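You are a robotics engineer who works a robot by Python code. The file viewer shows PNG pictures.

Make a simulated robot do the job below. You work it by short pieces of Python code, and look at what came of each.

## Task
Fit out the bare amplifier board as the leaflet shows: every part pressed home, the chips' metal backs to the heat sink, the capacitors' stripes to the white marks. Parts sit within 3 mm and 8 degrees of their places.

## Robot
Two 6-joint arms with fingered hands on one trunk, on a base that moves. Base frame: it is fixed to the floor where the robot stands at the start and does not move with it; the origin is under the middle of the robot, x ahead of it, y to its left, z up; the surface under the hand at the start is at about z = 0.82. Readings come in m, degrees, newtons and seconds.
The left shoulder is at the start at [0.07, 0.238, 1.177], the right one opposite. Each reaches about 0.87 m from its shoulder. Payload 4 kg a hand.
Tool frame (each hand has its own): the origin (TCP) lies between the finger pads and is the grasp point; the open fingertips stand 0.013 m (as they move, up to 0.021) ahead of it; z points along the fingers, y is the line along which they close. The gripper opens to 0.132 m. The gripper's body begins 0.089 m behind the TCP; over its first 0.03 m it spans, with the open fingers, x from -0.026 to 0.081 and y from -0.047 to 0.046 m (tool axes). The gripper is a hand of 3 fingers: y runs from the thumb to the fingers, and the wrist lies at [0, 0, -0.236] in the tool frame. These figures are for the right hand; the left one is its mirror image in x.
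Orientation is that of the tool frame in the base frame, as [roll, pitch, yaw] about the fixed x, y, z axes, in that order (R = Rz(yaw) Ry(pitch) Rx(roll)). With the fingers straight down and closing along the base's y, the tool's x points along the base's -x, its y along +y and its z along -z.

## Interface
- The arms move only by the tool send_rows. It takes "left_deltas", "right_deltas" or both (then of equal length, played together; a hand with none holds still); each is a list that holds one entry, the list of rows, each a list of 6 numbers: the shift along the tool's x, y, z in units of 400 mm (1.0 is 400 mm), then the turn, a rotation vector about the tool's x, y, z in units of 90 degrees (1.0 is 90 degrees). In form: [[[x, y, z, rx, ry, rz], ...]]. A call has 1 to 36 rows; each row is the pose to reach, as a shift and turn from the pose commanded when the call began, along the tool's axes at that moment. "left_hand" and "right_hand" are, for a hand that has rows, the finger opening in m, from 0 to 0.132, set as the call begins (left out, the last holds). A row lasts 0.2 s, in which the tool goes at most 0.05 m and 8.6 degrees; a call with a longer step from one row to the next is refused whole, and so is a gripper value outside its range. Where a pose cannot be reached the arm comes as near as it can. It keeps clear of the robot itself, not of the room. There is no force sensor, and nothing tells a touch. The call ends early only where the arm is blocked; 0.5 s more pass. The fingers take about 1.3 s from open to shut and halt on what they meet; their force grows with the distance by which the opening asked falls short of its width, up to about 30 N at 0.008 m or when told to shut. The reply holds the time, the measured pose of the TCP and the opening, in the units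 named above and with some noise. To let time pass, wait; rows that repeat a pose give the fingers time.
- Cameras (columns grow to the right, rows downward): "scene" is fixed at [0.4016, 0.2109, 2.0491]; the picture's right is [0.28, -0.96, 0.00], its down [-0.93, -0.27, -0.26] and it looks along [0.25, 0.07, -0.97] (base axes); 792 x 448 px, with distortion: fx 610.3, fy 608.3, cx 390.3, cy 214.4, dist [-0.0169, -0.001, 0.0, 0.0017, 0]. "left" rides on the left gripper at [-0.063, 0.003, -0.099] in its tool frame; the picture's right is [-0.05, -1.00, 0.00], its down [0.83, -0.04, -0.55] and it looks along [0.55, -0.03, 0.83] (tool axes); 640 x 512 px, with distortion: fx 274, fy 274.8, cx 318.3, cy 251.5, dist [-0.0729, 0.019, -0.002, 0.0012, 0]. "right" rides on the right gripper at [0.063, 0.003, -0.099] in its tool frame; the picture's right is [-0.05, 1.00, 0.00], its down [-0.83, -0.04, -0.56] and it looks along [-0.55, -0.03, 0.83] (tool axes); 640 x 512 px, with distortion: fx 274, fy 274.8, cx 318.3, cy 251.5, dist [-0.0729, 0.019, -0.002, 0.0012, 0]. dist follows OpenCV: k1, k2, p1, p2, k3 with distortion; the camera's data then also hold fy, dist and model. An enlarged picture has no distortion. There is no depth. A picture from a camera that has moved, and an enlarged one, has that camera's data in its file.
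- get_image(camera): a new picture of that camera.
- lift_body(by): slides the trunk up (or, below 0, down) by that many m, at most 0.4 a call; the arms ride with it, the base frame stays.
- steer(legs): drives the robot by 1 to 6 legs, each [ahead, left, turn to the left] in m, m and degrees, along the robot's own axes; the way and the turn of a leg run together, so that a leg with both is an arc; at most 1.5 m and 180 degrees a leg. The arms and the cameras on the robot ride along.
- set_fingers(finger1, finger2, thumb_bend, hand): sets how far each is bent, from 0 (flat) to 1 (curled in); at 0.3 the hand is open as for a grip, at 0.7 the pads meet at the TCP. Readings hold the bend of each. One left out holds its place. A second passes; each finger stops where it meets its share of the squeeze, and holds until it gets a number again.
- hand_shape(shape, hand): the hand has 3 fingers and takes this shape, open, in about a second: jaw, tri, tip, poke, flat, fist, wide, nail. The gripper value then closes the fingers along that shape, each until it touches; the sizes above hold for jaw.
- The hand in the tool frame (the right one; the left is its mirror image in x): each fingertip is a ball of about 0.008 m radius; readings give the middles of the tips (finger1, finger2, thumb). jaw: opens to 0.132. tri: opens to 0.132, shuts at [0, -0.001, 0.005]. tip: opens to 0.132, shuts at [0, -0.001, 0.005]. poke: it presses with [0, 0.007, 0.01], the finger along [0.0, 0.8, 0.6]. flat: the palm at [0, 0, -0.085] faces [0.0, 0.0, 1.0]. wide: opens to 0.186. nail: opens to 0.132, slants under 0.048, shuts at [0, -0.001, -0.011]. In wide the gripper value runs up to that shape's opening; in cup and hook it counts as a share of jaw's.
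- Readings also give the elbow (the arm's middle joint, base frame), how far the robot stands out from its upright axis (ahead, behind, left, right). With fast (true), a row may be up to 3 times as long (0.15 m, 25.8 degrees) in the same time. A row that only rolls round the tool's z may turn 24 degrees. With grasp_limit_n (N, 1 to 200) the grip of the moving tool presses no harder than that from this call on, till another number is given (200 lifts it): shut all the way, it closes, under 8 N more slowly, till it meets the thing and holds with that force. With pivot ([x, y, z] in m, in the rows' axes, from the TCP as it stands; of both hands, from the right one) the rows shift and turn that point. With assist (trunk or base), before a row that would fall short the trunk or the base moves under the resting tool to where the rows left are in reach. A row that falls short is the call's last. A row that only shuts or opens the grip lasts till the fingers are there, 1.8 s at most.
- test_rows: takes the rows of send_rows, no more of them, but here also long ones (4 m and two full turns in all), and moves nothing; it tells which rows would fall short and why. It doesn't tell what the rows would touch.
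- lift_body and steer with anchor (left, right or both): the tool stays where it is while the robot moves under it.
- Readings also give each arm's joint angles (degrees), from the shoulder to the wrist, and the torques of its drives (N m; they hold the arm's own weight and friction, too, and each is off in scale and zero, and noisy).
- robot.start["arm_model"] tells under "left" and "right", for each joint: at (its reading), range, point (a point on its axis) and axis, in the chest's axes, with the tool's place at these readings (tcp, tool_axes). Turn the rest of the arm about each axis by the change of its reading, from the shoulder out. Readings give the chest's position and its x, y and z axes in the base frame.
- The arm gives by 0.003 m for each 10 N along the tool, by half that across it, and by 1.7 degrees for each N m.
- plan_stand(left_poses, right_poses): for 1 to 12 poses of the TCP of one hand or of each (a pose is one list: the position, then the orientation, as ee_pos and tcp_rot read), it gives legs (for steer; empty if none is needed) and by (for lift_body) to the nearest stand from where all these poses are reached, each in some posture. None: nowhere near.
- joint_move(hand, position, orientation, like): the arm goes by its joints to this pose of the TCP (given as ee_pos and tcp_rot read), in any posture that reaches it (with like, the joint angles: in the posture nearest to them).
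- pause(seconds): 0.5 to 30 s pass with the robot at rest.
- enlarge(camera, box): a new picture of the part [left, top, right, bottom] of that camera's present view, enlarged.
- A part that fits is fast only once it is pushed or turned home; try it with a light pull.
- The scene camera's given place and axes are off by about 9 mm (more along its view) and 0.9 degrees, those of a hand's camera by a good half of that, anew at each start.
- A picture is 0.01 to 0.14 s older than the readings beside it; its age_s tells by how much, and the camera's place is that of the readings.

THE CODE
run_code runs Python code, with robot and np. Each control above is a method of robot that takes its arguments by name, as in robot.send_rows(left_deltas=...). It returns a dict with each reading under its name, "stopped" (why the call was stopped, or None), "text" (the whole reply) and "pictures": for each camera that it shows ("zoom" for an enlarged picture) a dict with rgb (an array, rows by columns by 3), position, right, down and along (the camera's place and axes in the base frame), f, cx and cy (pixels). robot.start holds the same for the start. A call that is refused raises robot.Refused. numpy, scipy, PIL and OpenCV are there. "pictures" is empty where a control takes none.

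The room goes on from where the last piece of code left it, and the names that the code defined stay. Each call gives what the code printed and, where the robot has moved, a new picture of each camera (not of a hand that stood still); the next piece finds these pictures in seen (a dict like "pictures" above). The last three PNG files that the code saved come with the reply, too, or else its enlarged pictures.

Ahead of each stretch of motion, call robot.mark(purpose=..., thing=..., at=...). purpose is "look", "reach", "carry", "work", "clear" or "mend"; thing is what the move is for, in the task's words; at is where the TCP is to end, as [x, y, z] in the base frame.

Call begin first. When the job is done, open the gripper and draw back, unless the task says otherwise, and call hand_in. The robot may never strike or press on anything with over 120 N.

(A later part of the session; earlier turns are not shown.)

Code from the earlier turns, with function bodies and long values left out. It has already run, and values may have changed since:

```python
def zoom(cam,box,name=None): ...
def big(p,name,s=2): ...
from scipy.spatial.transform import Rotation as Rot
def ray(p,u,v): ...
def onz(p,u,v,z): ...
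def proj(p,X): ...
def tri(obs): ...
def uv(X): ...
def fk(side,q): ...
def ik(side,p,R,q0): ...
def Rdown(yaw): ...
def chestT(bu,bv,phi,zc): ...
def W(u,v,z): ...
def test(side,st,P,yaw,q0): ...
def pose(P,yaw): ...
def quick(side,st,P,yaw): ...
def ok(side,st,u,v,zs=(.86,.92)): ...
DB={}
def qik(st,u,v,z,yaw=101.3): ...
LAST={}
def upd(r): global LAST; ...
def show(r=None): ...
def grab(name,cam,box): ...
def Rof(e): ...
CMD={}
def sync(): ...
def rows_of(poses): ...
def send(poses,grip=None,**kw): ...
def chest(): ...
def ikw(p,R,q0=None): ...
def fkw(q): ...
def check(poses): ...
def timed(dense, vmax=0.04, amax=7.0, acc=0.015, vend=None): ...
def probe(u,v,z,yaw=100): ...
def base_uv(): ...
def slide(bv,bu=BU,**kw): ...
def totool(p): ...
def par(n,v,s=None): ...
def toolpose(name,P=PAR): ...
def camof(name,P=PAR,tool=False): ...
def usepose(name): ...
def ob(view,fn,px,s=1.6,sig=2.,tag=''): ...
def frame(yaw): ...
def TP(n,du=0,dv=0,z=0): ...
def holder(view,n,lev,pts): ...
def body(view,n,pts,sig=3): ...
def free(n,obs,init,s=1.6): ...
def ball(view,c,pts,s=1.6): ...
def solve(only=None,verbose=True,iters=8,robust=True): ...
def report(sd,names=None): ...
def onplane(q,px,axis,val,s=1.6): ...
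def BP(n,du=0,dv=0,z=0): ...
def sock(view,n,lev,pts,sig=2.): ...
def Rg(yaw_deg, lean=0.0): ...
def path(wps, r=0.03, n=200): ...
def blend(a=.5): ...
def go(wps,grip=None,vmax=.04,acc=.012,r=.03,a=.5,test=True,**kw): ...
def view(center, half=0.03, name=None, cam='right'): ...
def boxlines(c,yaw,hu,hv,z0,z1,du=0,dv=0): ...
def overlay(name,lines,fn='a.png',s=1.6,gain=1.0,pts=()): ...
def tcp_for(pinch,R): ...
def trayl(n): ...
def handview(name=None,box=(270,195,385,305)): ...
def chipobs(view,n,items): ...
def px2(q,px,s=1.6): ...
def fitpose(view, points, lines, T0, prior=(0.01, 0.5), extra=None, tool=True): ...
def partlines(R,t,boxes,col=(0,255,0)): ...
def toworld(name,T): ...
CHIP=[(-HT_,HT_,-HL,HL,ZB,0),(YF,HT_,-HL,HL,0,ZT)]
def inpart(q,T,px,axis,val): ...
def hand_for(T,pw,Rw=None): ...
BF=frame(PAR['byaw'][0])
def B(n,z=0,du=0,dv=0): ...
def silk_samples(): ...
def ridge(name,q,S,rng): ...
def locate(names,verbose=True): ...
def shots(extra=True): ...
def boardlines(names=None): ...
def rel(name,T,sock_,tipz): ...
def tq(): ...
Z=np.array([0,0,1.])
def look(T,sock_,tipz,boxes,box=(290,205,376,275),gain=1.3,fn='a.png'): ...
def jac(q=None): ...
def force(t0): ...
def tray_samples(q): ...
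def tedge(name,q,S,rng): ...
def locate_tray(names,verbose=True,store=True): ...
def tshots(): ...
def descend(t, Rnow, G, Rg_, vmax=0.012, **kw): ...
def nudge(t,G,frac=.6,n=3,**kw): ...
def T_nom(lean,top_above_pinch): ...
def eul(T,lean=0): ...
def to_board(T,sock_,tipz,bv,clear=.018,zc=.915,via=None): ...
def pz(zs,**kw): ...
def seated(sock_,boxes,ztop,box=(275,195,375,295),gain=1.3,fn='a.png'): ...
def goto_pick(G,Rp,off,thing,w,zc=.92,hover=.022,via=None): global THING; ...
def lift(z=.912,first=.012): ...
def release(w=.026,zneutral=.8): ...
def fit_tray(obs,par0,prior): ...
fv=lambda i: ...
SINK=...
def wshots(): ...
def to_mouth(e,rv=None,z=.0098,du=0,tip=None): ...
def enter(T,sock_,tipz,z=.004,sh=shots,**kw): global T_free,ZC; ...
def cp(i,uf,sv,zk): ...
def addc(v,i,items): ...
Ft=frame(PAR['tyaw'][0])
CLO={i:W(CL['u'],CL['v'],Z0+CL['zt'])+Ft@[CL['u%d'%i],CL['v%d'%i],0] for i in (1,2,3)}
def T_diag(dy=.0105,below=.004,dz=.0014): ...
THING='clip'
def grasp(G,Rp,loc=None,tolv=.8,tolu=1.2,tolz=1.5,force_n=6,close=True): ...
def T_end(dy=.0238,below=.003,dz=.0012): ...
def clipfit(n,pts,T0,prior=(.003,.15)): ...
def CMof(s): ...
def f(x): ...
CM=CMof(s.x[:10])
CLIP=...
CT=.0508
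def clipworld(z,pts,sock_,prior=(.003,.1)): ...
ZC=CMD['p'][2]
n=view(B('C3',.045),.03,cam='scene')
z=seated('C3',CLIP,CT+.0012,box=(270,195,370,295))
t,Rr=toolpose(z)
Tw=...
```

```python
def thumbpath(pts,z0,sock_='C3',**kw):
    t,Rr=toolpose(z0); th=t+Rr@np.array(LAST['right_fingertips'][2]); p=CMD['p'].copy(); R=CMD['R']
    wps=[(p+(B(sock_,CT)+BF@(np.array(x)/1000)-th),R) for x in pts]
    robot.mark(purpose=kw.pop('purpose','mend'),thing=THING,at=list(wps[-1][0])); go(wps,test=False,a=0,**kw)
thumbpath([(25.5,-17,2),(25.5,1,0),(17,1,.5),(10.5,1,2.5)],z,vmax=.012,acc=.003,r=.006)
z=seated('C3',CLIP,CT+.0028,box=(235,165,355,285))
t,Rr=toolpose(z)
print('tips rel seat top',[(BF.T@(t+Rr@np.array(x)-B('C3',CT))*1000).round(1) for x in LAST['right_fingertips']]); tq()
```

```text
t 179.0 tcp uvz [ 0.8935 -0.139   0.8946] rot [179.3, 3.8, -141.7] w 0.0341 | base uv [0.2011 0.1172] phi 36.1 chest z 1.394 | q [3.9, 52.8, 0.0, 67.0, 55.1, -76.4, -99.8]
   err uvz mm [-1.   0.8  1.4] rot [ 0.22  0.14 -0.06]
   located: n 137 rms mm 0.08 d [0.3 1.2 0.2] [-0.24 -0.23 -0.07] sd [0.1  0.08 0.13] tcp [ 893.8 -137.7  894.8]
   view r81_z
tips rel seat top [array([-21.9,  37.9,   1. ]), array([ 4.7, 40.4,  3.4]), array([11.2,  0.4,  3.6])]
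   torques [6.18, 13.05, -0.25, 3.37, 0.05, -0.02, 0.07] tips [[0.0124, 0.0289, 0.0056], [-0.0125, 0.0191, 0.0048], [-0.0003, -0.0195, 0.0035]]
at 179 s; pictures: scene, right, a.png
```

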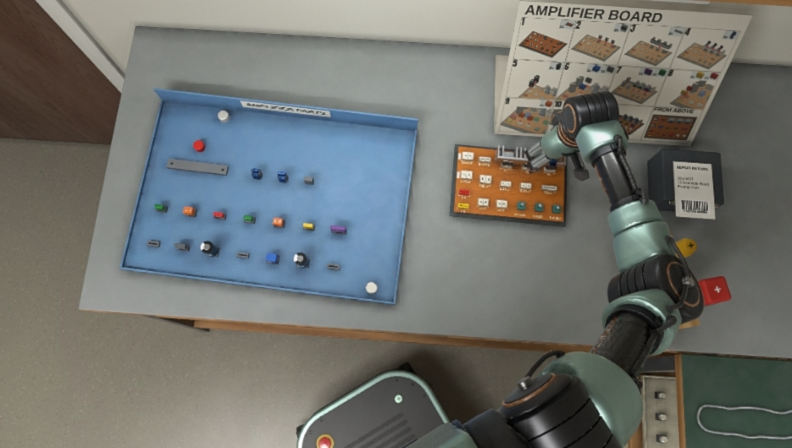

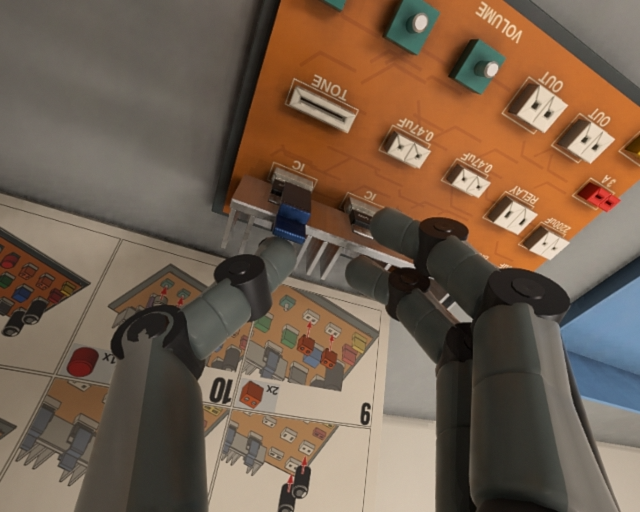

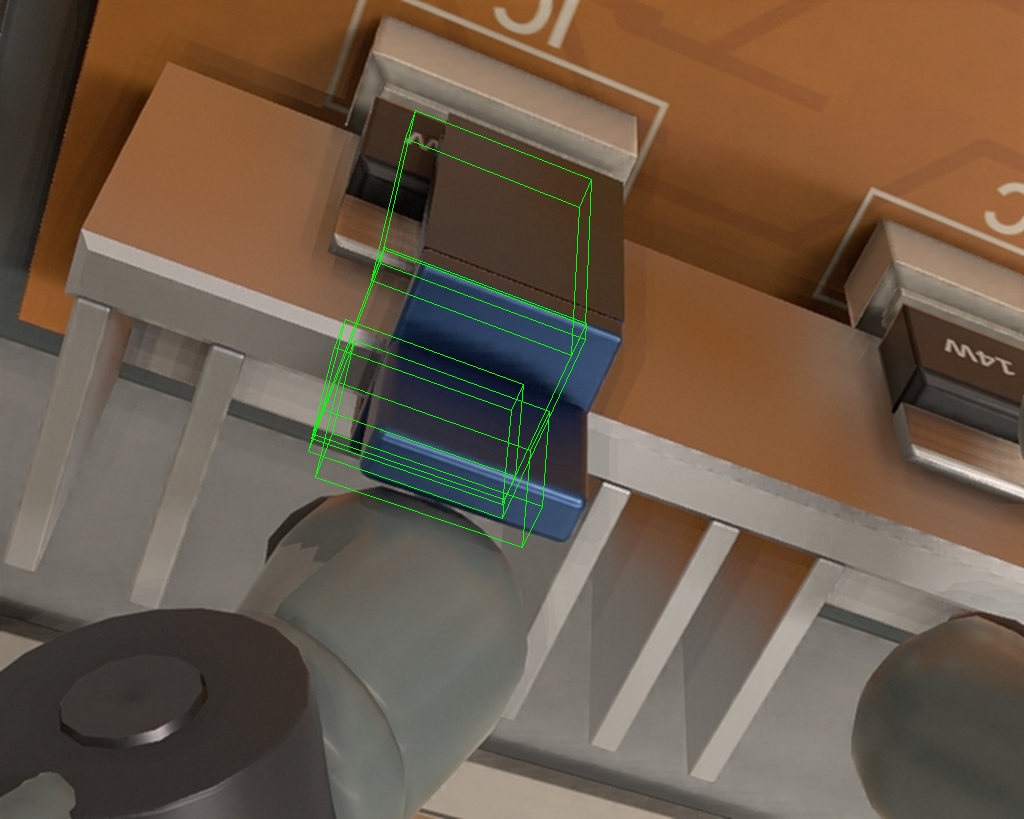

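```python
Tw=clipworld(z,{'t--':(380,431),'t-+':(587,502),'t+-':(359,468),'t++':(566,543),'p--':(421,266),'p-+':(622,341),'f-':(447,113),'f+':(625,181)},'C3')
top=BF.T@(Tw[1]-B('C3',CT))*1000
# thumb open at y=-19.5; it will meet the tab at y=-11.5
thumbpath([(13,-6,2),(11,top[1]-18,1),(top[0]+3.6,top[1]-13.2-7.1,top[2]-2.6)],z,vmax=.01,acc=.003,r=.005)
z=seated('C3',CLIP,CT+.0028,box=(270,195,370,295))
t,Rr=toolpose(z)
def pinch_err(t,Rr,Tw):
    a=Tw[0].T@(t+Rr@np.array([0,-.0113,.0042])-Tw[1])*1000; b=Tw[0].T@(t+Rr@np.array([-.012,.0125,.0055])-Tw[1])*1000
    print('   tips would meet at (clip frame) thumb',a.round(1),'finger2',b.round(1)); return a,b
pinch_err(t,Rr,Tw); tq()
```

```text
res [-0.5 -0.6 -1.2 -0.5  1.   3.  -1.1 -0.   0.8 -1.2  1.3 -1.1  1.   0.1 -1.4  0.4 -0.3  0.8  0.5 -0.  -0.  -0. ]
t mm [904.   24.9 889.1] sd [0.4 0.2 0.6] rot sd [0.3 0.3 0.5]
top rel seat [-0.5  2.5  1.6] rot [-0.3 -0.2 -0. ]
t 180.6 tcp uvz [ 0.8851 -0.1576  0.8882] rot [179.3, 3.8, -141.7] w 0.0348 | base uv [0.2011 0.1172] phi 36.1 chest z 1.394 | q [0.0, 55.2, 0.0, 67.4, 58.7, -73.6, -100.3]
   err uvz mm [-1.3  0.4 -0.3] rot [ 0.22  0.14 -0.06]
   located: n 96 rms mm 0.07 d [0.2 1.4 1.3] [-0.26 -0.13 -0.05] sd [0.13 0.12 0.15] tcp [ 885.3 -156.2  889.5]
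   view r82_z
   tips would meet at (clip frame) thumb [ -0.8 -13.4  -4. ] finger2 [-0.8 13.3 -4.2]
   torques [5.49, 12.91, -0.33, 2.89, -0.1, -0.04, 0.07] tips [[0.0124, 0.0289, 0.0056], [-0.0125, 0.0191, 0.0048], [-0.0003, -0.0195, 0.0035]]
at 181 s; pictures: scene, right, a.png
```

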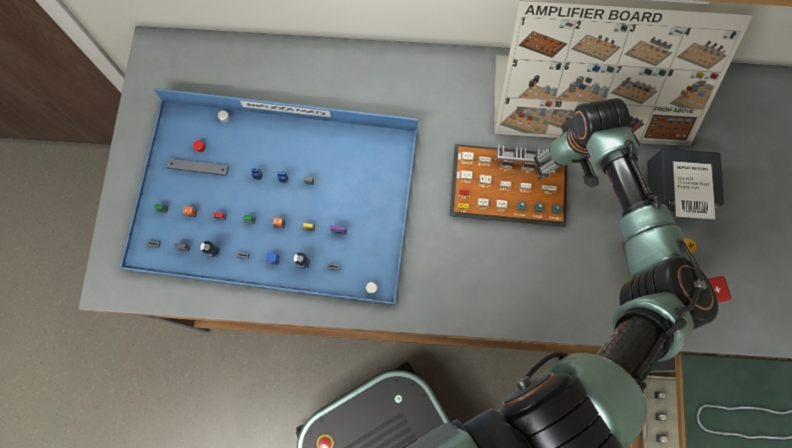

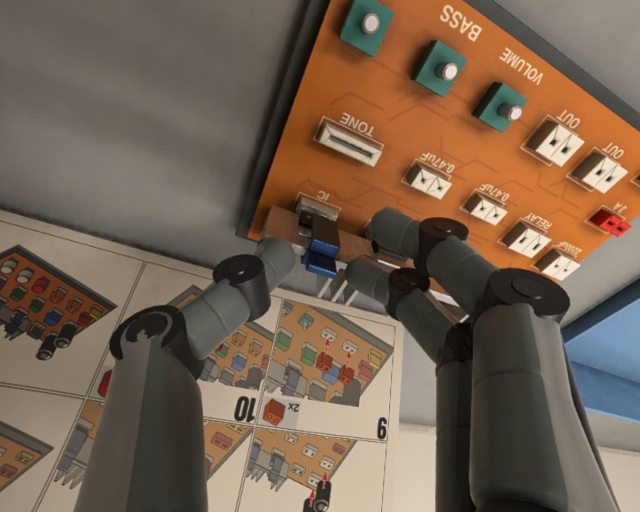

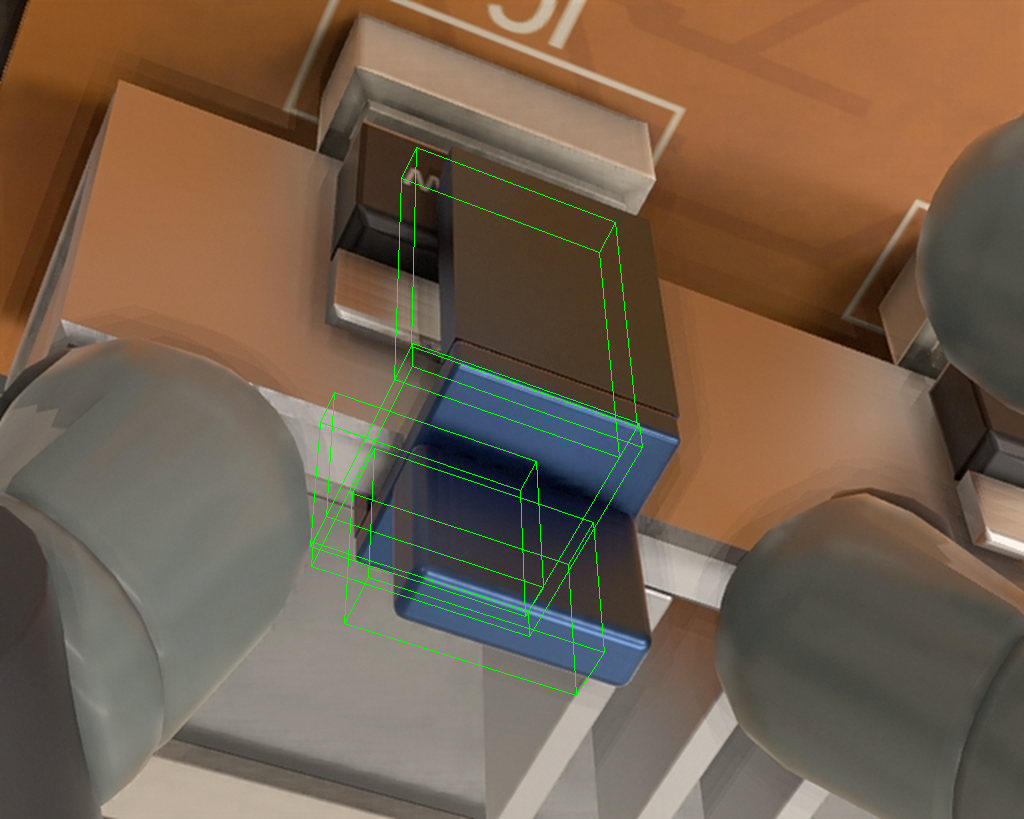

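```python
Tw=clipworld(z,{'t--':(420,568),'t-+':(653,644),'t+-':(394,613),'t++':(626,689),'p--':(456,362),'p-+':(680,440),'f-':(451,146),'f+':(650,222),'p+-':(354,560)},'C3')
a_,b_=pinch_err(t,Rr,Tw); m=(a_+b_)/2
d=BF@np.array([-m[0],-m[1],-2.8-m[2]])/1000; p=CMD['p'].copy(); R=CMD['R']; send([(p+d*.5,R),(p+d,R)])
t,Rr=locate(shots()); pinch_err(t,Rr,Tw)
```

```text
res [-0.3 -0.  -0.9 -0.9 -0.   1.1 -1.6 -1.   0.7 -0.3  2.7  0.4  0.1  0.4 -0.8 -0.6  0.1  0.9 -0.5  0.7  0.8 -0.  -0.1  0. ]
t mm [903.4  24.5 889.9] sd [0.3 0.2 0.4] rot sd [0.2 0.3 0.4]
top rel seat [-1.2  2.2  2.3] rot [-0.2 -0.6  0. ]
   tips would meet at (clip frame) thumb [ -0.1 -13.1  -4.7] finger2 [-0.1 13.6 -4.9]
t 181.4 tcp uvz [ 0.8864 -0.1582  0.8907] rot [179.4, 3.8, -141.7] w 0.0348 | base uv [0.2011 0.1172] phi 36.1 chest z 1.394 | q [-0.2, 55.6, 0.0, 67.6, 59.0, -73.6, -100.2]
   err uvz mm [-0.1  0.   0.2] rot [ 0.13  0.1  -0.07]
   located: n 99 rms mm 0.07 d [-1.1  1.   0.8] [-0.2  -0.07 -0.03] sd [0.12 0.12 0.15] tcp [ 885.3 -157.2  891.5]
   tips would meet at (clip frame) thumb [ -0.1 -14.1  -2.7] finger2 [-0.1 12.6 -2.9]
at 181 s; pictures: scene, 660_zoom.png, 661_zoom.png, 662_zoom.png
```

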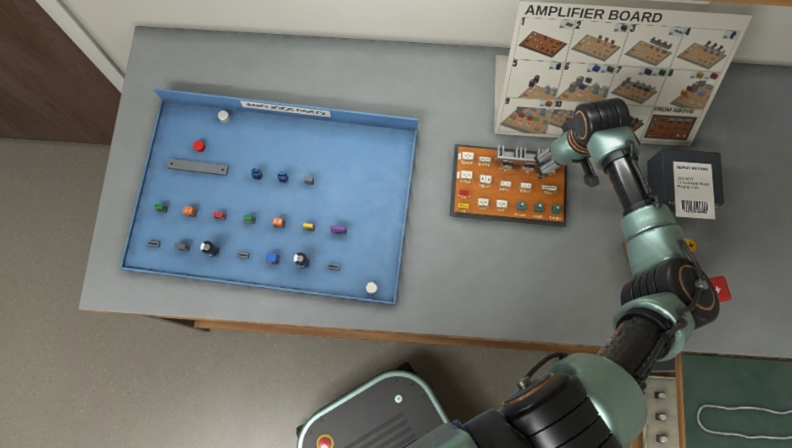

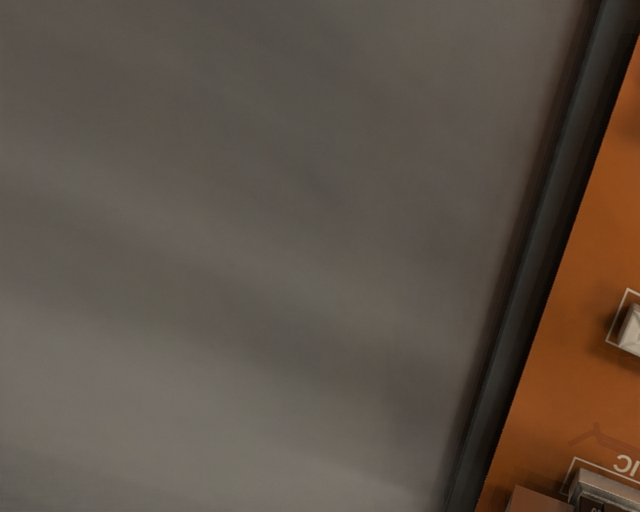

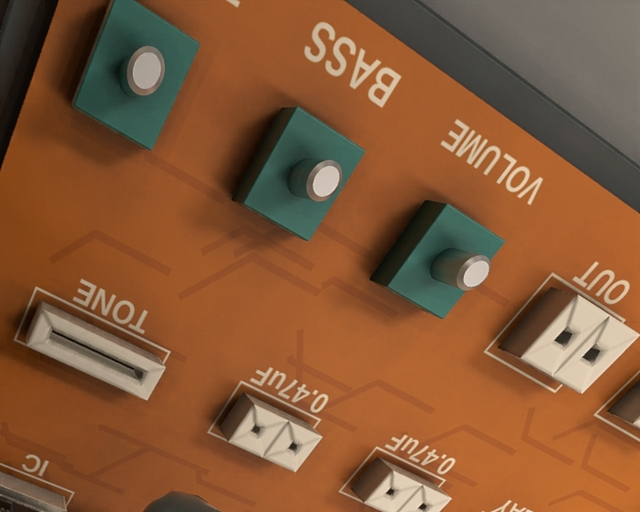

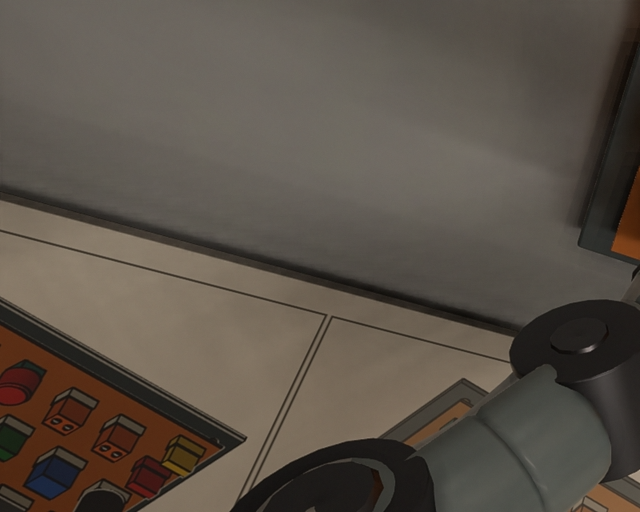

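```python
d=BF@np.array([.0005,.0006,0]); p=CMD['p'].copy(); send([(p+d,R)])
upd(robot.set_fingers(finger2=.697,thumb_bend=.688,hand='right')); show(); tq(); print(LAST['right_bend'])
z=seated('C3',CLIP,CT+.0014,box=(270,195,370,295))
t,Rr=toolpose(z)
print('tips rel seat top',[(BF.T@(t+Rr@np.array(x)-B('C3',CT))*1000).round(1) for x in LAST['right_fingertips']])
```

```text
t 181.9 tcp uvz [ 0.8856 -0.1576  0.8899] rot [179.3, 3.8, -141.7] w 0.0348 | base uv [0.2011 0.1172] phi 36.1 chest z 1.394 | q [-0.1, 55.4, 0.0, 67.7, 58.9, -73.8, -100.1]
   err uvz mm [-1.4 -0.  -0.6] rot [ 0.22  0.14 -0.06]
t 183.2 tcp uvz [ 0.8856 -0.1573  0.8902] rot [179.3, 3.8, -141.7] w 0.0298 | base uv [0.2011 0.1172] phi 36.1 chest z 1.394 | q [-0.1, 55.4, 0.0, 67.7, 58.9, -73.8, -100.1]
   torques [5.35, 13.36, -0.26, 2.64, -0.15, -0.06, 0.06] tips [[0.0124, 0.0289, 0.0056], [-0.0116, 0.01, 0.0058], [0.0001, -0.0138, 0.0052]]
[0.57, 0.68, 0.68]
   located: n 106 rms mm 0.07 d [-0.4  1.6  1.5] [-0.24 -0.13 -0.04] sd [0.12 0.12 0.15] tcp [ 885.2 -155.7  891.7]
   view r84_z
tips rel seat top [array([-30.6,  19.9,  -2.1]), array([-0.6, 13.9, -0.8]), array([ -0.3, -12.6,  -1.2])]
at 183 s; pictures: scene, right, a.png
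```

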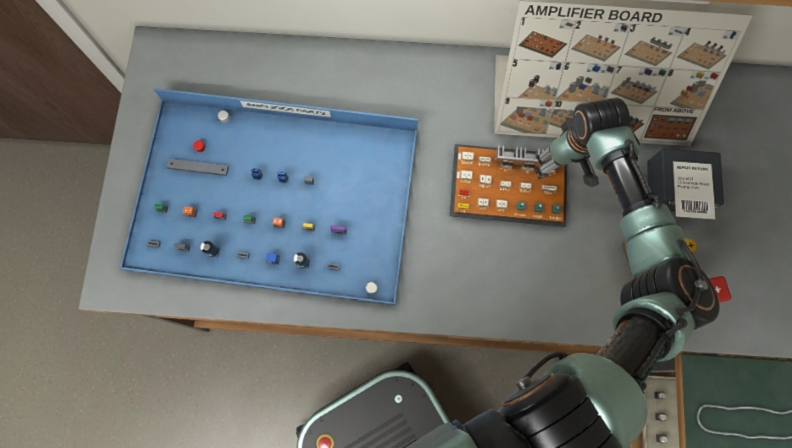

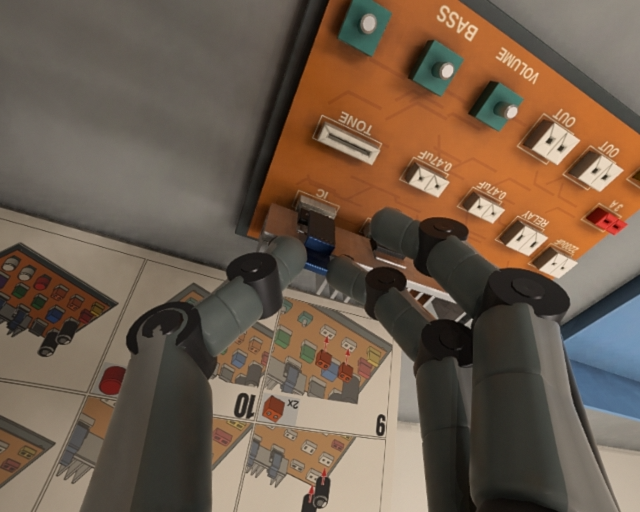

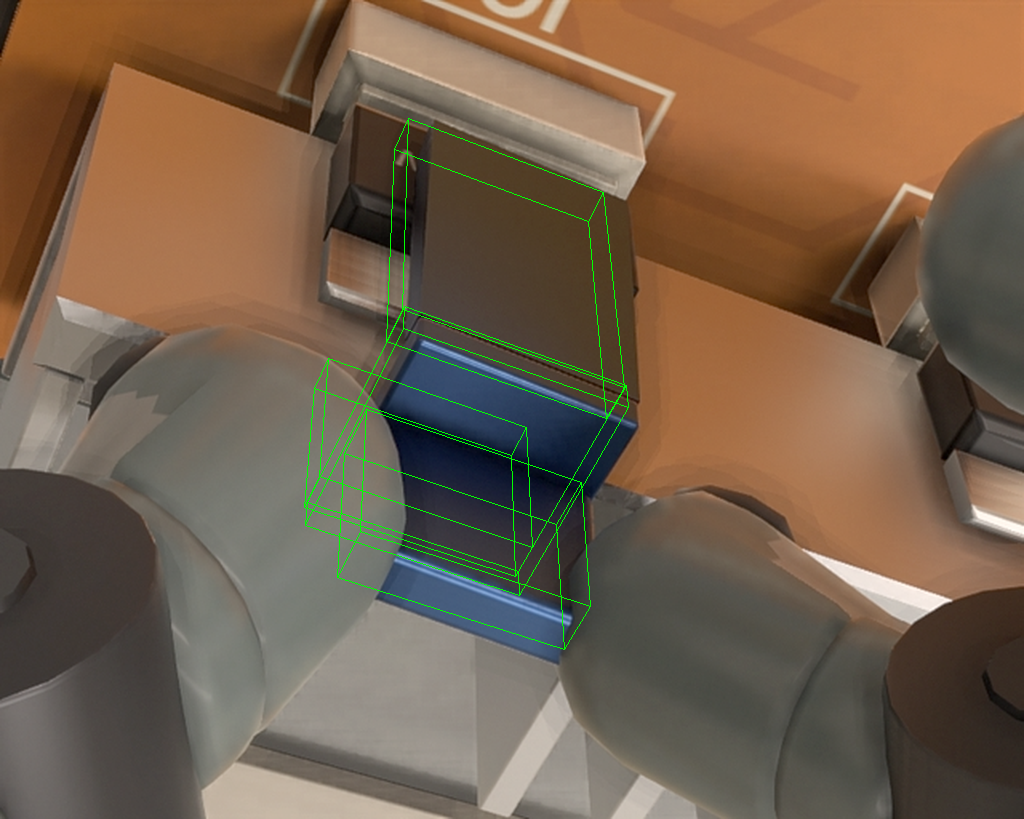

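```python
p=CMD['p'].copy(); robot.mark(purpose='mend',thing=THING,at=list(p+Z*.013))
go([(p+Z*.013+BF@np.array([0,-.0005,0]),R)],vmax=.006,acc=.002,a=0,test=False); tq()
z=seated('C3',CLIP,CT+.0144,box=(270,195,370,295))
t,Rr=toolpose(z)
print('tips rel seat top',[(BF.T@(t+Rr@np.array(x)-B('C3',CT))*1000).round(1) for x in LAST['right_fingertips']])
```

```text
t 184.5 tcp uvz [ 0.8863 -0.1576  0.9046] rot [179.3, 3.8, -141.7] w 0.0291 | base uv [0.2011 0.1172] phi 36.1 chest z 1.394 | q [-1.0, 57.4, 0.0, 69.4, 60.6, -74.4, -99.0]
   err uvz mm [-0.7  0.5  1.1] rot [ 0.22  0.14 -0.06]
   torques [5.39, 13.57, -0.3, 2.77, 0.02, 0.01, 0.08] tips [[0.0124, 0.0289, 0.0056], [-0.012, 0.0106, 0.0053], [-0.0002, -0.0126, 0.0045]]
   located: n 135 rms mm 0.09 d [ 0.5  0.7 -0.1] [-0.23 -0.19 -0.05] sd [0.13 0.08 0.14] tcp [ 886.8 -156.9  904.5]
   view r85_z
tips rel seat top [array([-28.9,  18.8,  10.8]), array([ 1.1, 13.4, 12.6]), array([  1.1, -12.6,  12.4])]
at 185 s; pictures: scene, right, a.png
```

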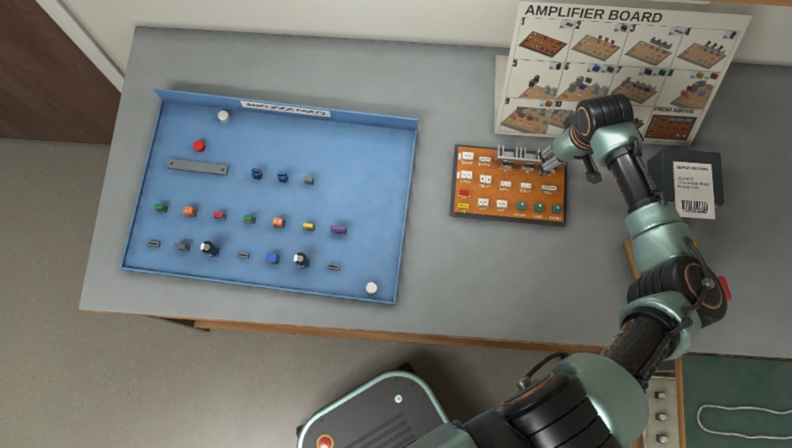

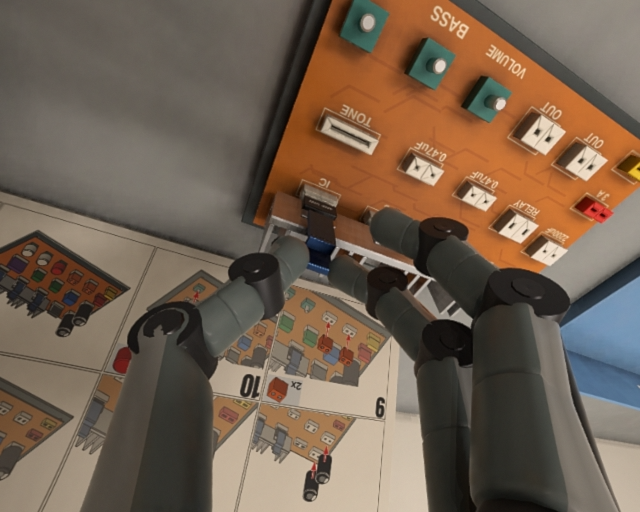

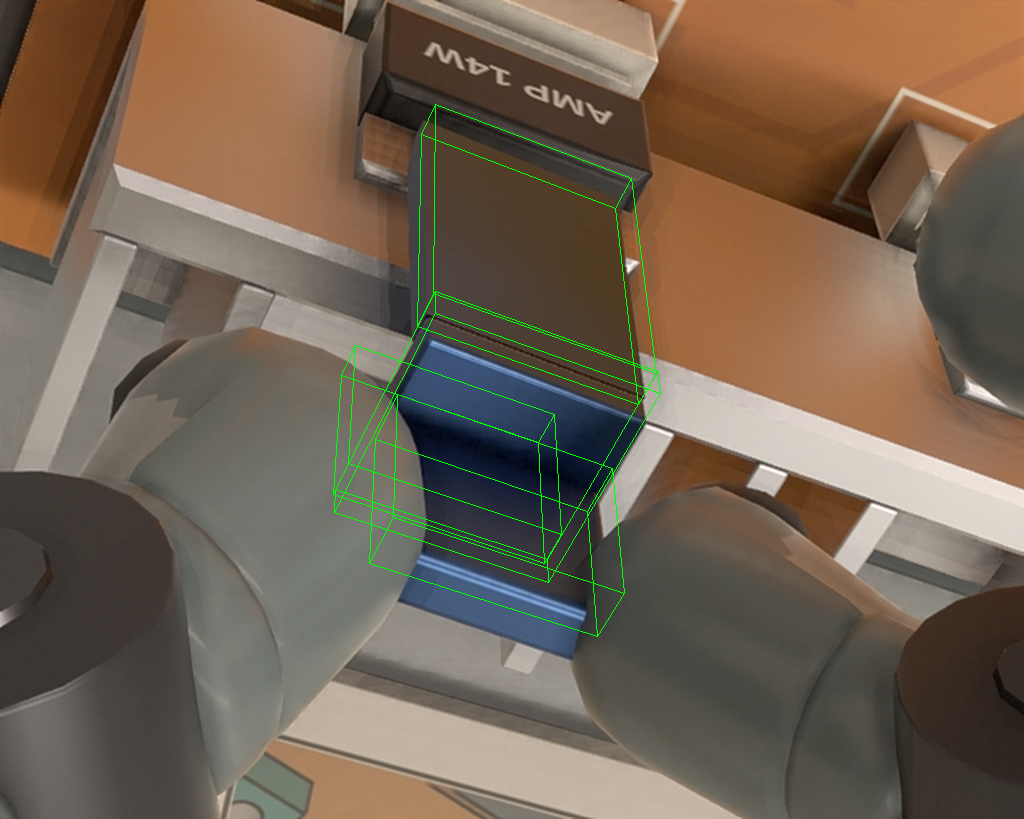

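```python
CT0=CT; CT=.0522
def cliphand(z,pts,fe,be,T0=None):
    tips=np.array(LAST['right_fingertips']); mid=(tips[1]+tips[2])/2
    T0=T0 or T_end()
    lines=[(CM['t--'],CM['t-+'],px) for px in fe]+[(CM['t+-'],CM['t++'],px) for px in be]
    def extra(R,t):
        m=R.T@(mid-t); return [m[0]/.0006,m[1]/.001]
    T=fitpose(z,[(CM[k],px) for k,px in pts.items()],lines,T0,prior=(.004,.15),extra=extra)
    print('tips in clip',[(T[0].T@(x-T[1])*1000).round(1) for x in tips],'turn',np.degrees(Rot.from_matrix(T_end()[0].T@T[0]).as_rotvec()).round(1)); return T
Tc=cliphand(z,{'p--':(429,343),'p-+':(646,423),'f-':(420,131),'f+':(619,203)},[(418,555),(585,613)],[(400,602),(573,658)])
Rw,pw=toworld(z,Tc); print('top rel home',(BF.T@(pw-B('C3',CT))*1000).round(1),np.degrees(Rot.from_matrix(BF.T@Rw).as_rotvec()).round(1))
e,rv=rel(z,Tc,'C3',-.02)
overlay(z,partlines(Rw,pw,CLIP),'a.png',gain=1.5)
```

```text
res [-1.3 -0.2  1.6 -0.2  1.3 -0.7 -1.4  0.7 -0.2  1.2 -0.7 -0.6 -0.2 -0.4  0.5 -0.1  0.4  0.1 -1.1  0.2]
t mm [-6.8 -1.5  2.8] sd [0.4 0.1 0.5] rot sd [0.3 0.3 0.5]
tips in clip [array([-30.9,  18.1,  -3.6]), array([-0.9, 13.2, -1.9]), array([ -0.5, -12.8,  -2.4])] turn [-0.3  3.3 -0.9]
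top rel home [ 1.8  0.2 13.2] [-0.7  0.  -0.9]
   tip rel socket mm [ 1.8 -0.  45.4] rot [-0.7  0.  -0.9]
at 185 s; pictures: a.png
```

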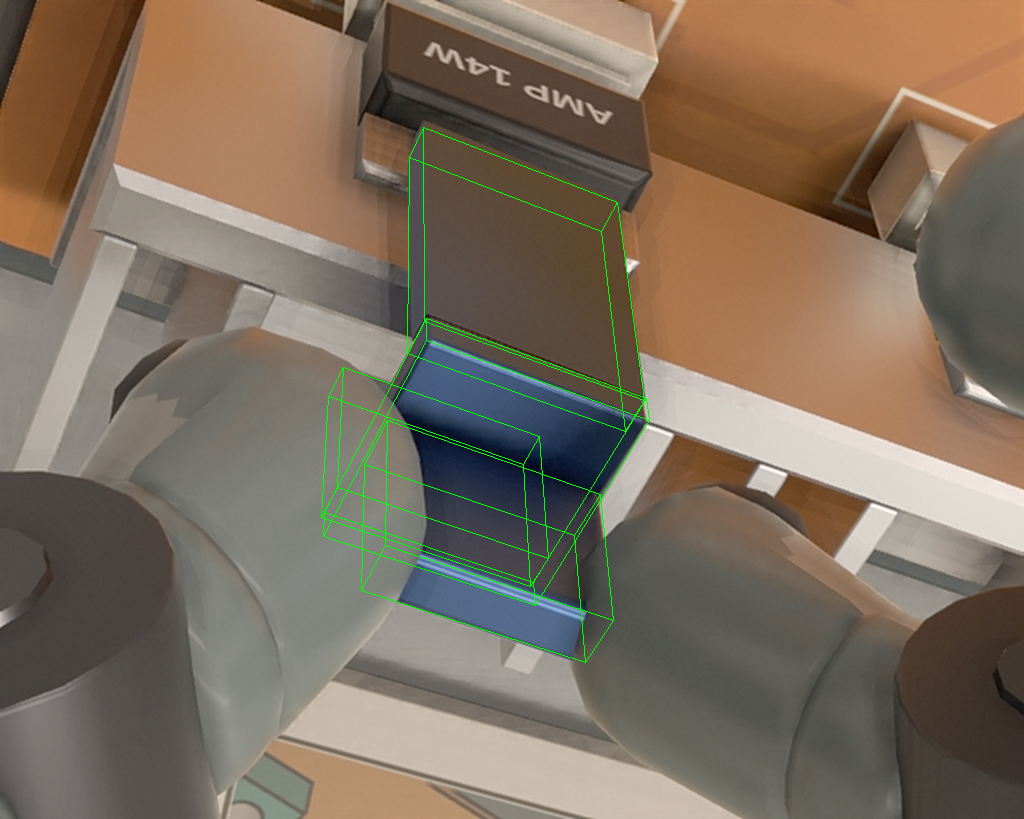

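```python
def clip_down(e,zs=((.45,.009),(1.05,.0065),(1.05,.0045),(1.05,.003))):
    # e: top rel home (board axes)
    global ZC
    p=CMD['p'].copy(); R=CMD['R']; ZC=p[2]-e[2]
    rows=[(p+BF@np.array([-e[0]*f,-e[1]*min(1,f*2),0])+Z*(h-e[2]),R) for f,h in zs]
    robot.mark(purpose='work',thing=THING,at=list(rows[-1][0])); send(rows)
def clip_state(sock_,T,box=(270,195,370,295)):
    names=shots(); locate(names); z=names[0][:-1]+'z'; grab(z,'right',list(box)); Rw,pw=toworld(z,T); e=BF.T@(pw-B(sock_,CT))
    print('   top rel home (by the hand)',(e*1000).round(1),np.degrees(Rot.from_matrix(BF.T@Rw).as_rotvec()).round(1))
    overlay(z,partlines(Rw,pw,CLIP)+partlines(BF,B(sock_,CT),CLIP[:2],(255,0,255)),'a.png',gain=1.5); tq(); return e,z
e=BF.T@(pw-B('C3',CT)); clip_down(e,zs=((.2,.0115),(.45,.009),(1.05,.0065),(1.05,.0045),(1.05,.003)))
e,z=clip_state('C3',Tc); T_free=list(LAST['right_joint torques'])
```

```text
t 185.8 tcp uvz [ 0.8846 -0.1577  0.8937] rot [179.3, 3.8, -141.7] w 0.0291 | base uv [0.2011 0.1172] phi 36.1 chest z 1.394 | q [-0.7, 56.0, 0.0, 68.3, 59.5, -73.7, -99.8]
   err uvz mm [-0.5  0.6  0.4] rot [ 0.22  0.14 -0.06]
   located: n 106 rms mm 0.07 d [-0.1  0.7  0.2] [-0.27 -0.12 -0.03] sd [0.13 0.12 0.15] tcp [ 884.5 -157.   893.9]
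   top rel home (by the hand) [-0.6  0.1  2.6] [-0.8  0.1 -0.8]
   torques [5.56, 12.86, -0.25, 3.04, -0.01, 0.01, 0.11] tips [[0.0124, 0.0289, 0.0056], [-0.012, 0.0106, 0.0053], [-0.0002, -0.0126, 0.0045]]
at 186 s; pictures: scene, right, a.png
```

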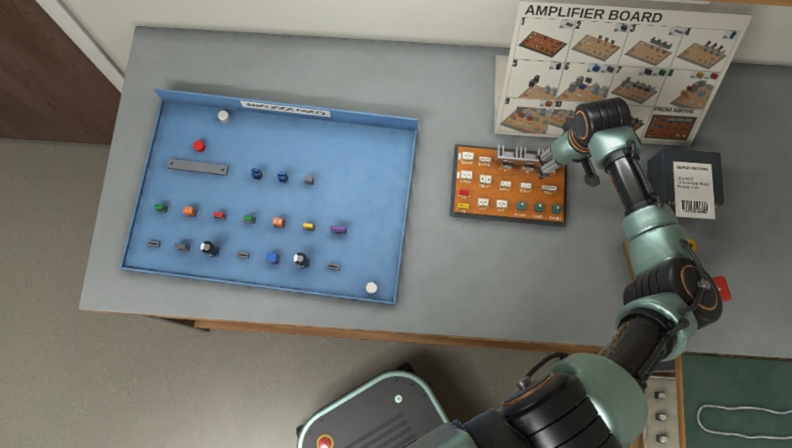

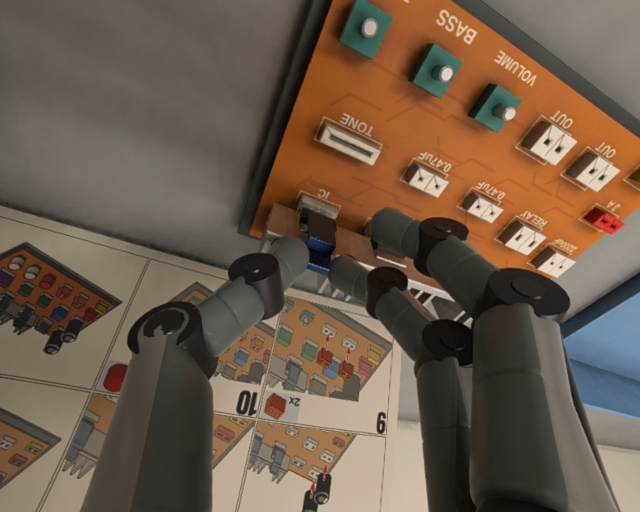

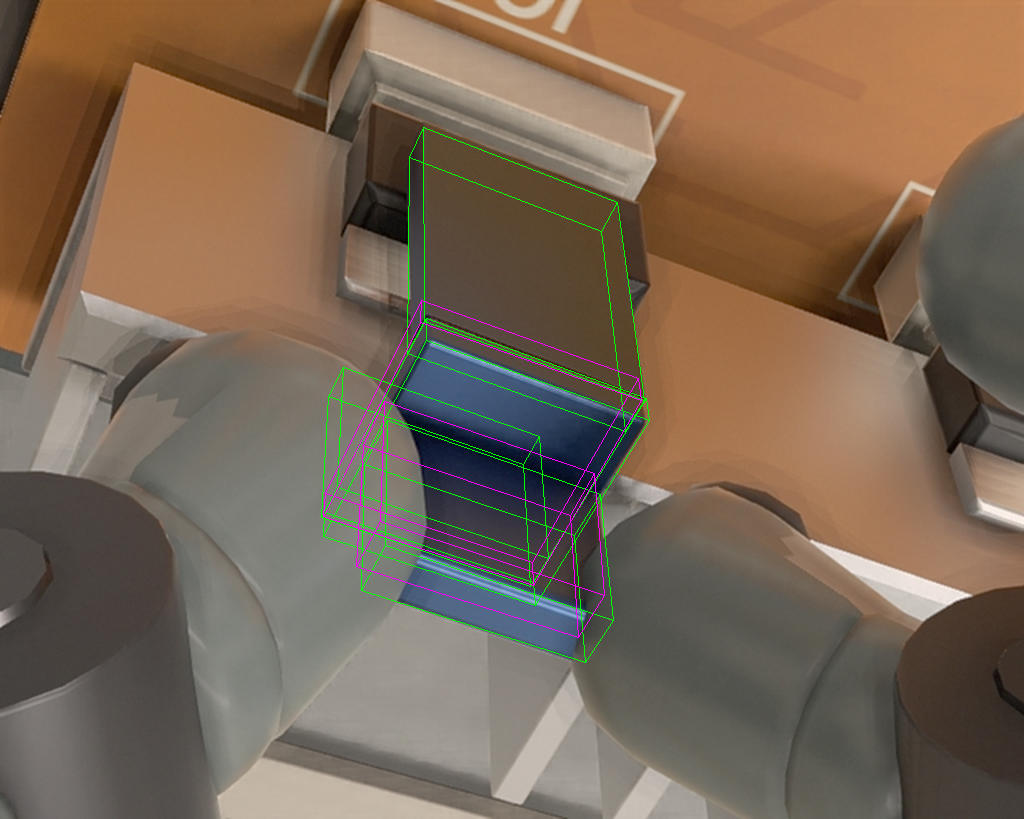

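```python
ZC=CMD['p'][2]-e[2]; CMD_p=CMD['p']*[1,1,0]+BF@np.array([.0004,0,0])
send([(CMD_p+Z*(ZC+h/1000),R) for h in (1.3,0,-1.2,-2.4,-3.4,-3.4)]); force(T_free)
e,z=clip_state('C3',Tc)
```

```text
t 187.4 tcp uvz [ 0.8851 -0.1573  0.8879] rot [179.3, 3.9, -141.7] w 0.0291 | base uv [0.2011 0.1172] phi 36.1 chest z 1.3927 | q [0.1, 55.1, 0.0, 67.1, 58.6, -73.5, -100.5]
   err uvz mm [-0.4  1.   0.6] rot [ 0.26  0.05 -0.06]
   hand pushes with uvz N [ 0.1  1.  -4. ]
   located: n 99 rms mm 0.07 d [-0.1  0.3  1. ] [-0.33 -0.12 -0.1 ] sd [0.12 0.11 0.15] tcp [ 885.1 -156.9  888.9]
   top rel home (by the hand) [-0.   0.1 -2.4] [-0.8 -0.  -0.9]
   torques [5.36, 10.66, -0.29, 2.39, 0.17, -0.04, 0.02] tips [[0.0124, 0.0289, 0.0056], [-0.0129, 0.011, 0.0051], [-0.0002, -0.0126, 0.0045]]
at 187 s; pictures: scene, right, a.png
```

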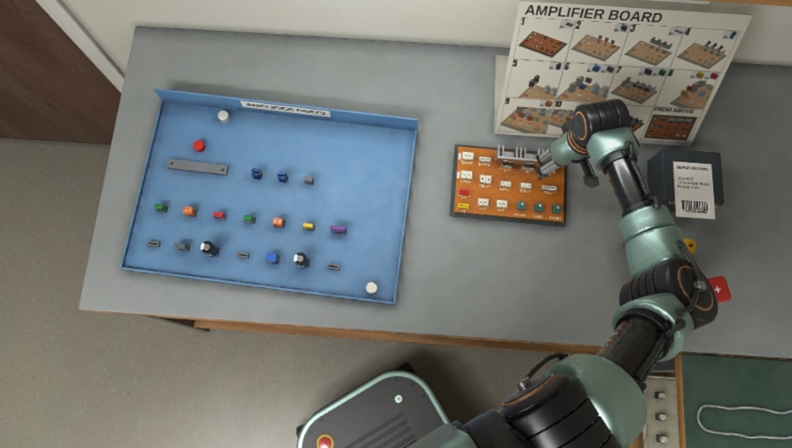

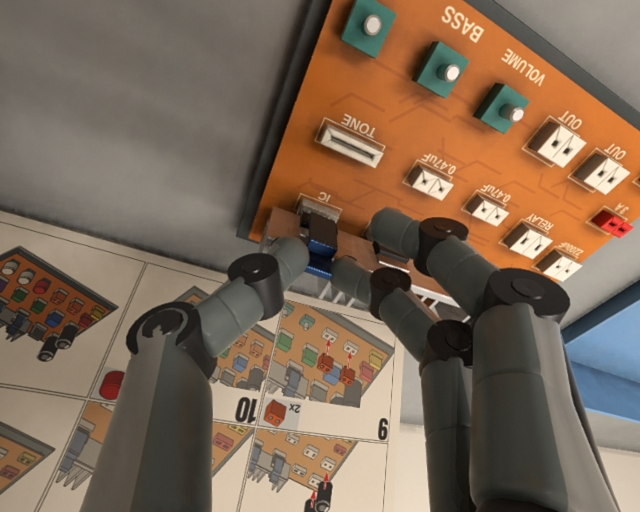

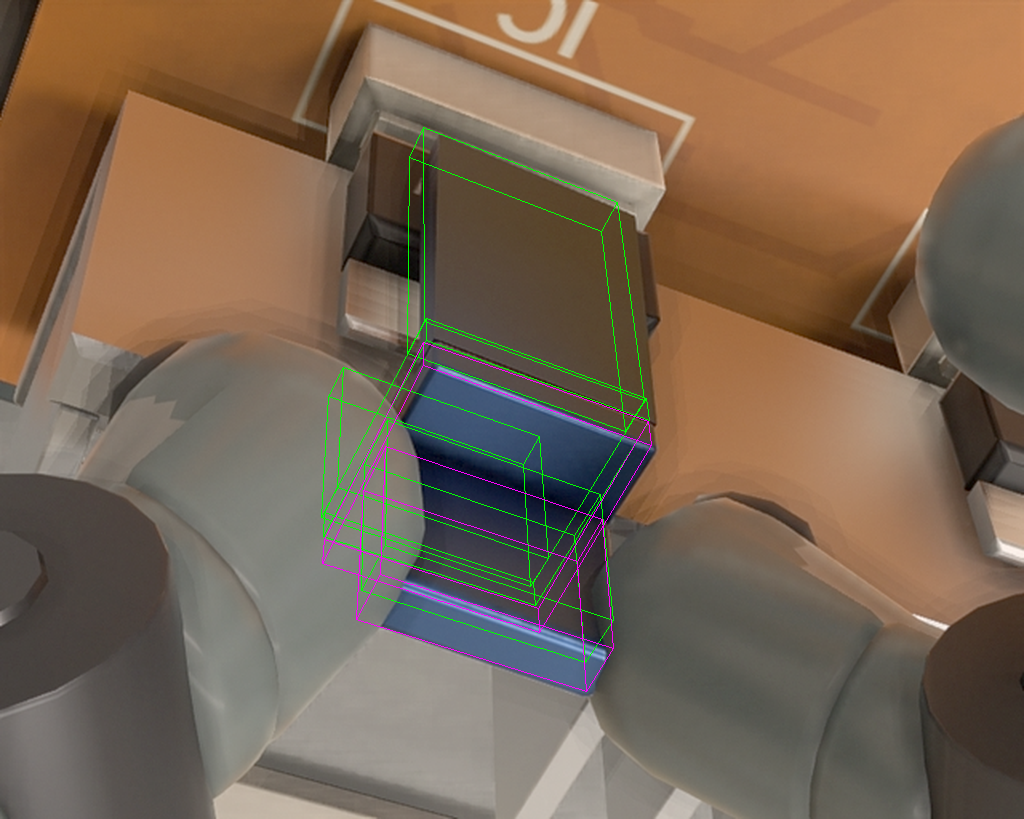

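```python
pz([-2,-.8,.4,1.2])
e,z=clip_state('C3',Tc)
```

```text
t 188.4 tcp uvz [ 0.885  -0.157   0.8888] rot [179.2, 3.7, -141.8] w 0.0293 | base uv [0.2011 0.1172] phi 36.1 chest z 1.3932 | q [-0.1, 55.4, 0.0, 67.5, 58.9, -73.7, -100.2]
   err uvz mm [-0.6  1.3 -3.1] rot [ 0.26  0.28 -0.16]
   hand pushes with uvz N [-0.5  0.4  2.7]
   located: n 101 rms mm 0.07 d [0.  0.2 1.7] [-0.31 -0.18  0.03] sd [0.13 0.12 0.15] tcp [ 885.  -156.8  890.5]
   top rel home (by the hand) [-0.   0.3 -0.8] [-0.8  0.1 -0.9]
   torques [6.21, 13.72, -0.27, 3.53, 0.21, -0.01, 0.09] tips [[0.0124, 0.0289, 0.0056], [-0.0116, 0.0102, 0.006], [-0.0002, -0.0126, 0.0045]]
at 188 s; pictures: scene, a.png
```

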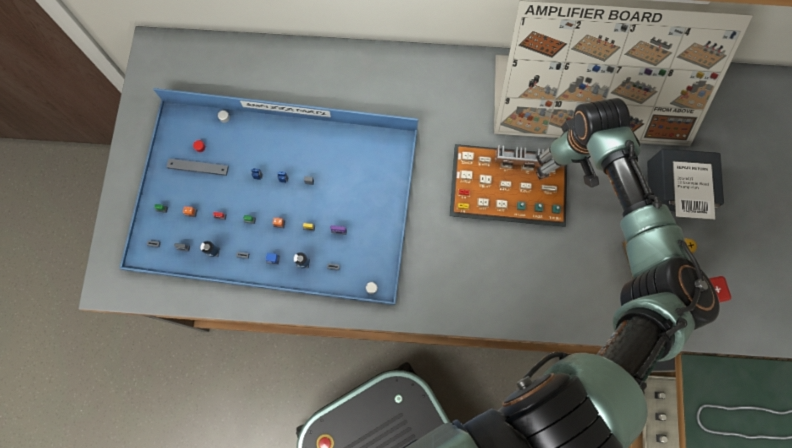

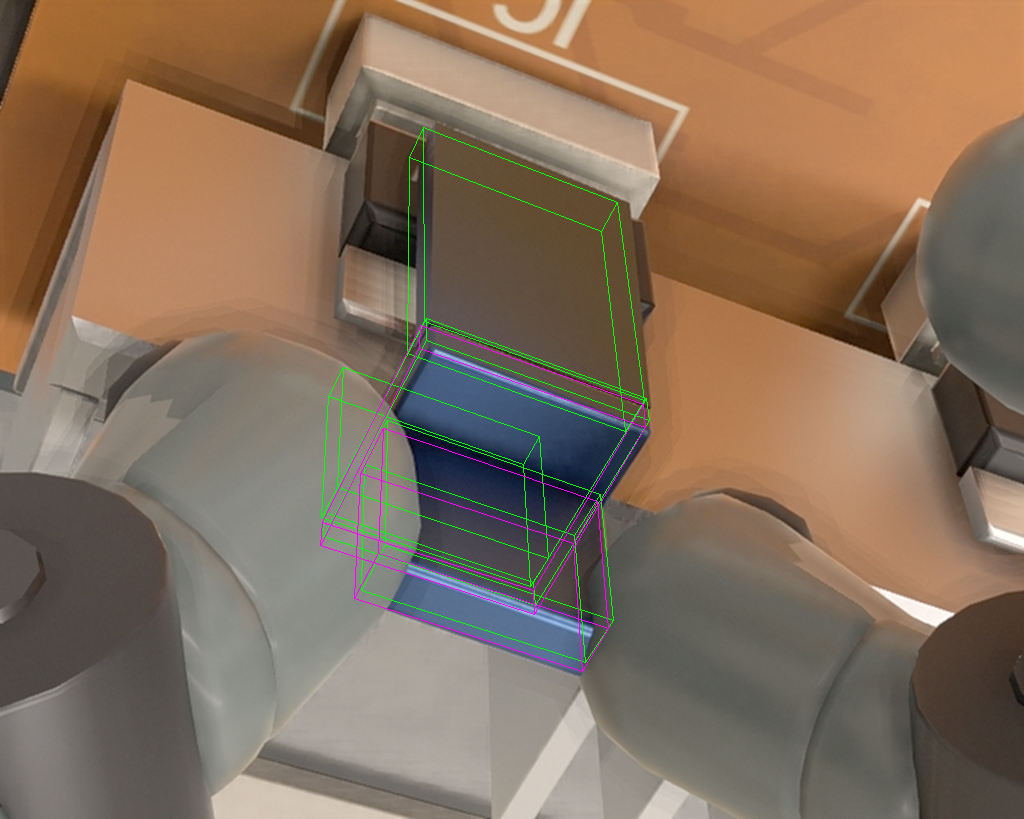

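```python
release(w=.026,zneutral=-.8)
z=seated('C3',CLIP,CT,box=(270,195,370,295),fn='b.png')
G,Rp=hand_for(Tc,CLO[2],Ft); print(uv(G),Rot.from_matrix(Rp).as_euler('xyz',degrees=True))
goto_pick(G,Rp,.09,'clip',.026,zc=.925,hover=.02)
t,Rr=locate_tray(tshots())
z=view(CLO[2]-Z*.012,.028); overlay(z,partlines(Ft,CLO[2],CLIP),'a.png',gain=1.5)
```

```text
t 189.5 tcp uvz [ 0.8846 -0.1578  0.8892] rot [179.2, 3.7, -141.8] w 0.0275 | base uv [0.2011 0.1173] phi 36.1 chest z 1.3932 | q [0.0, 55.2, 0.0, 67.3, 58.7, -73.6, -100.4]
   err uvz mm [-0.9  0.5 -0.7] rot [ 0.26  0.28 -0.16]
   located: n 101 rms mm 0.07 d [0.7 1.5 0.2] [-0.3  -0.24  0.04] sd [0.12 0.12 0.15] tcp [ 885.3 -156.3  889.4]
   view r89_z
[0.8115 0.3958 0.8657] [ 178.9392    4.2095 -142.3672]
t 193.6 tcp uvz [0.8119 0.2069 0.9267] rot [179.0, 3.9, -142.2] w 0.0253 | base uv [0.2011 0.1172] phi 36.1 chest z 1.3953 | q [22.6, 7.3, 0.0, 82.1, 7.5, -100.5, -81.5]
   err uvz mm [ 0.4 -0.3  1.7] rot [-0.19  0.25  0.16]
t 195.8 tcp uvz [0.8088 0.3966 0.9263] rot [179.0, 4.1, -142.4] w 0.0253 | base uv [0.1968 0.3094] phi 35.8 chest z 1.3923 | q [22.6, 7.3, 0.0, 82.2, 7.5, -100.6, -81.5]
t 197.3 tcp uvz [0.8118 0.3959 0.8856] rot [179.0, 4.1, -142.5] w 0.0253 | base uv [0.1968 0.3093] phi 35.8 chest z 1.3936 | q [22.2, 6.9, 0.0, 75.2, 7.0, -93.3, -82.3]
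   err uvz mm [ 0.3  0.1 -0.1] rot [-0.1   0.07 -0.14]
   tray: n 46 rms mm 0.1 d [-0.6  0.4 -0.5] [-0.04 -0.01  0.05] sd [0.15 0.2  0.4 ] tcp [811.2 396.3 885.1]
at 197 s; pictures: scene, right, left, b.png, a.png
```

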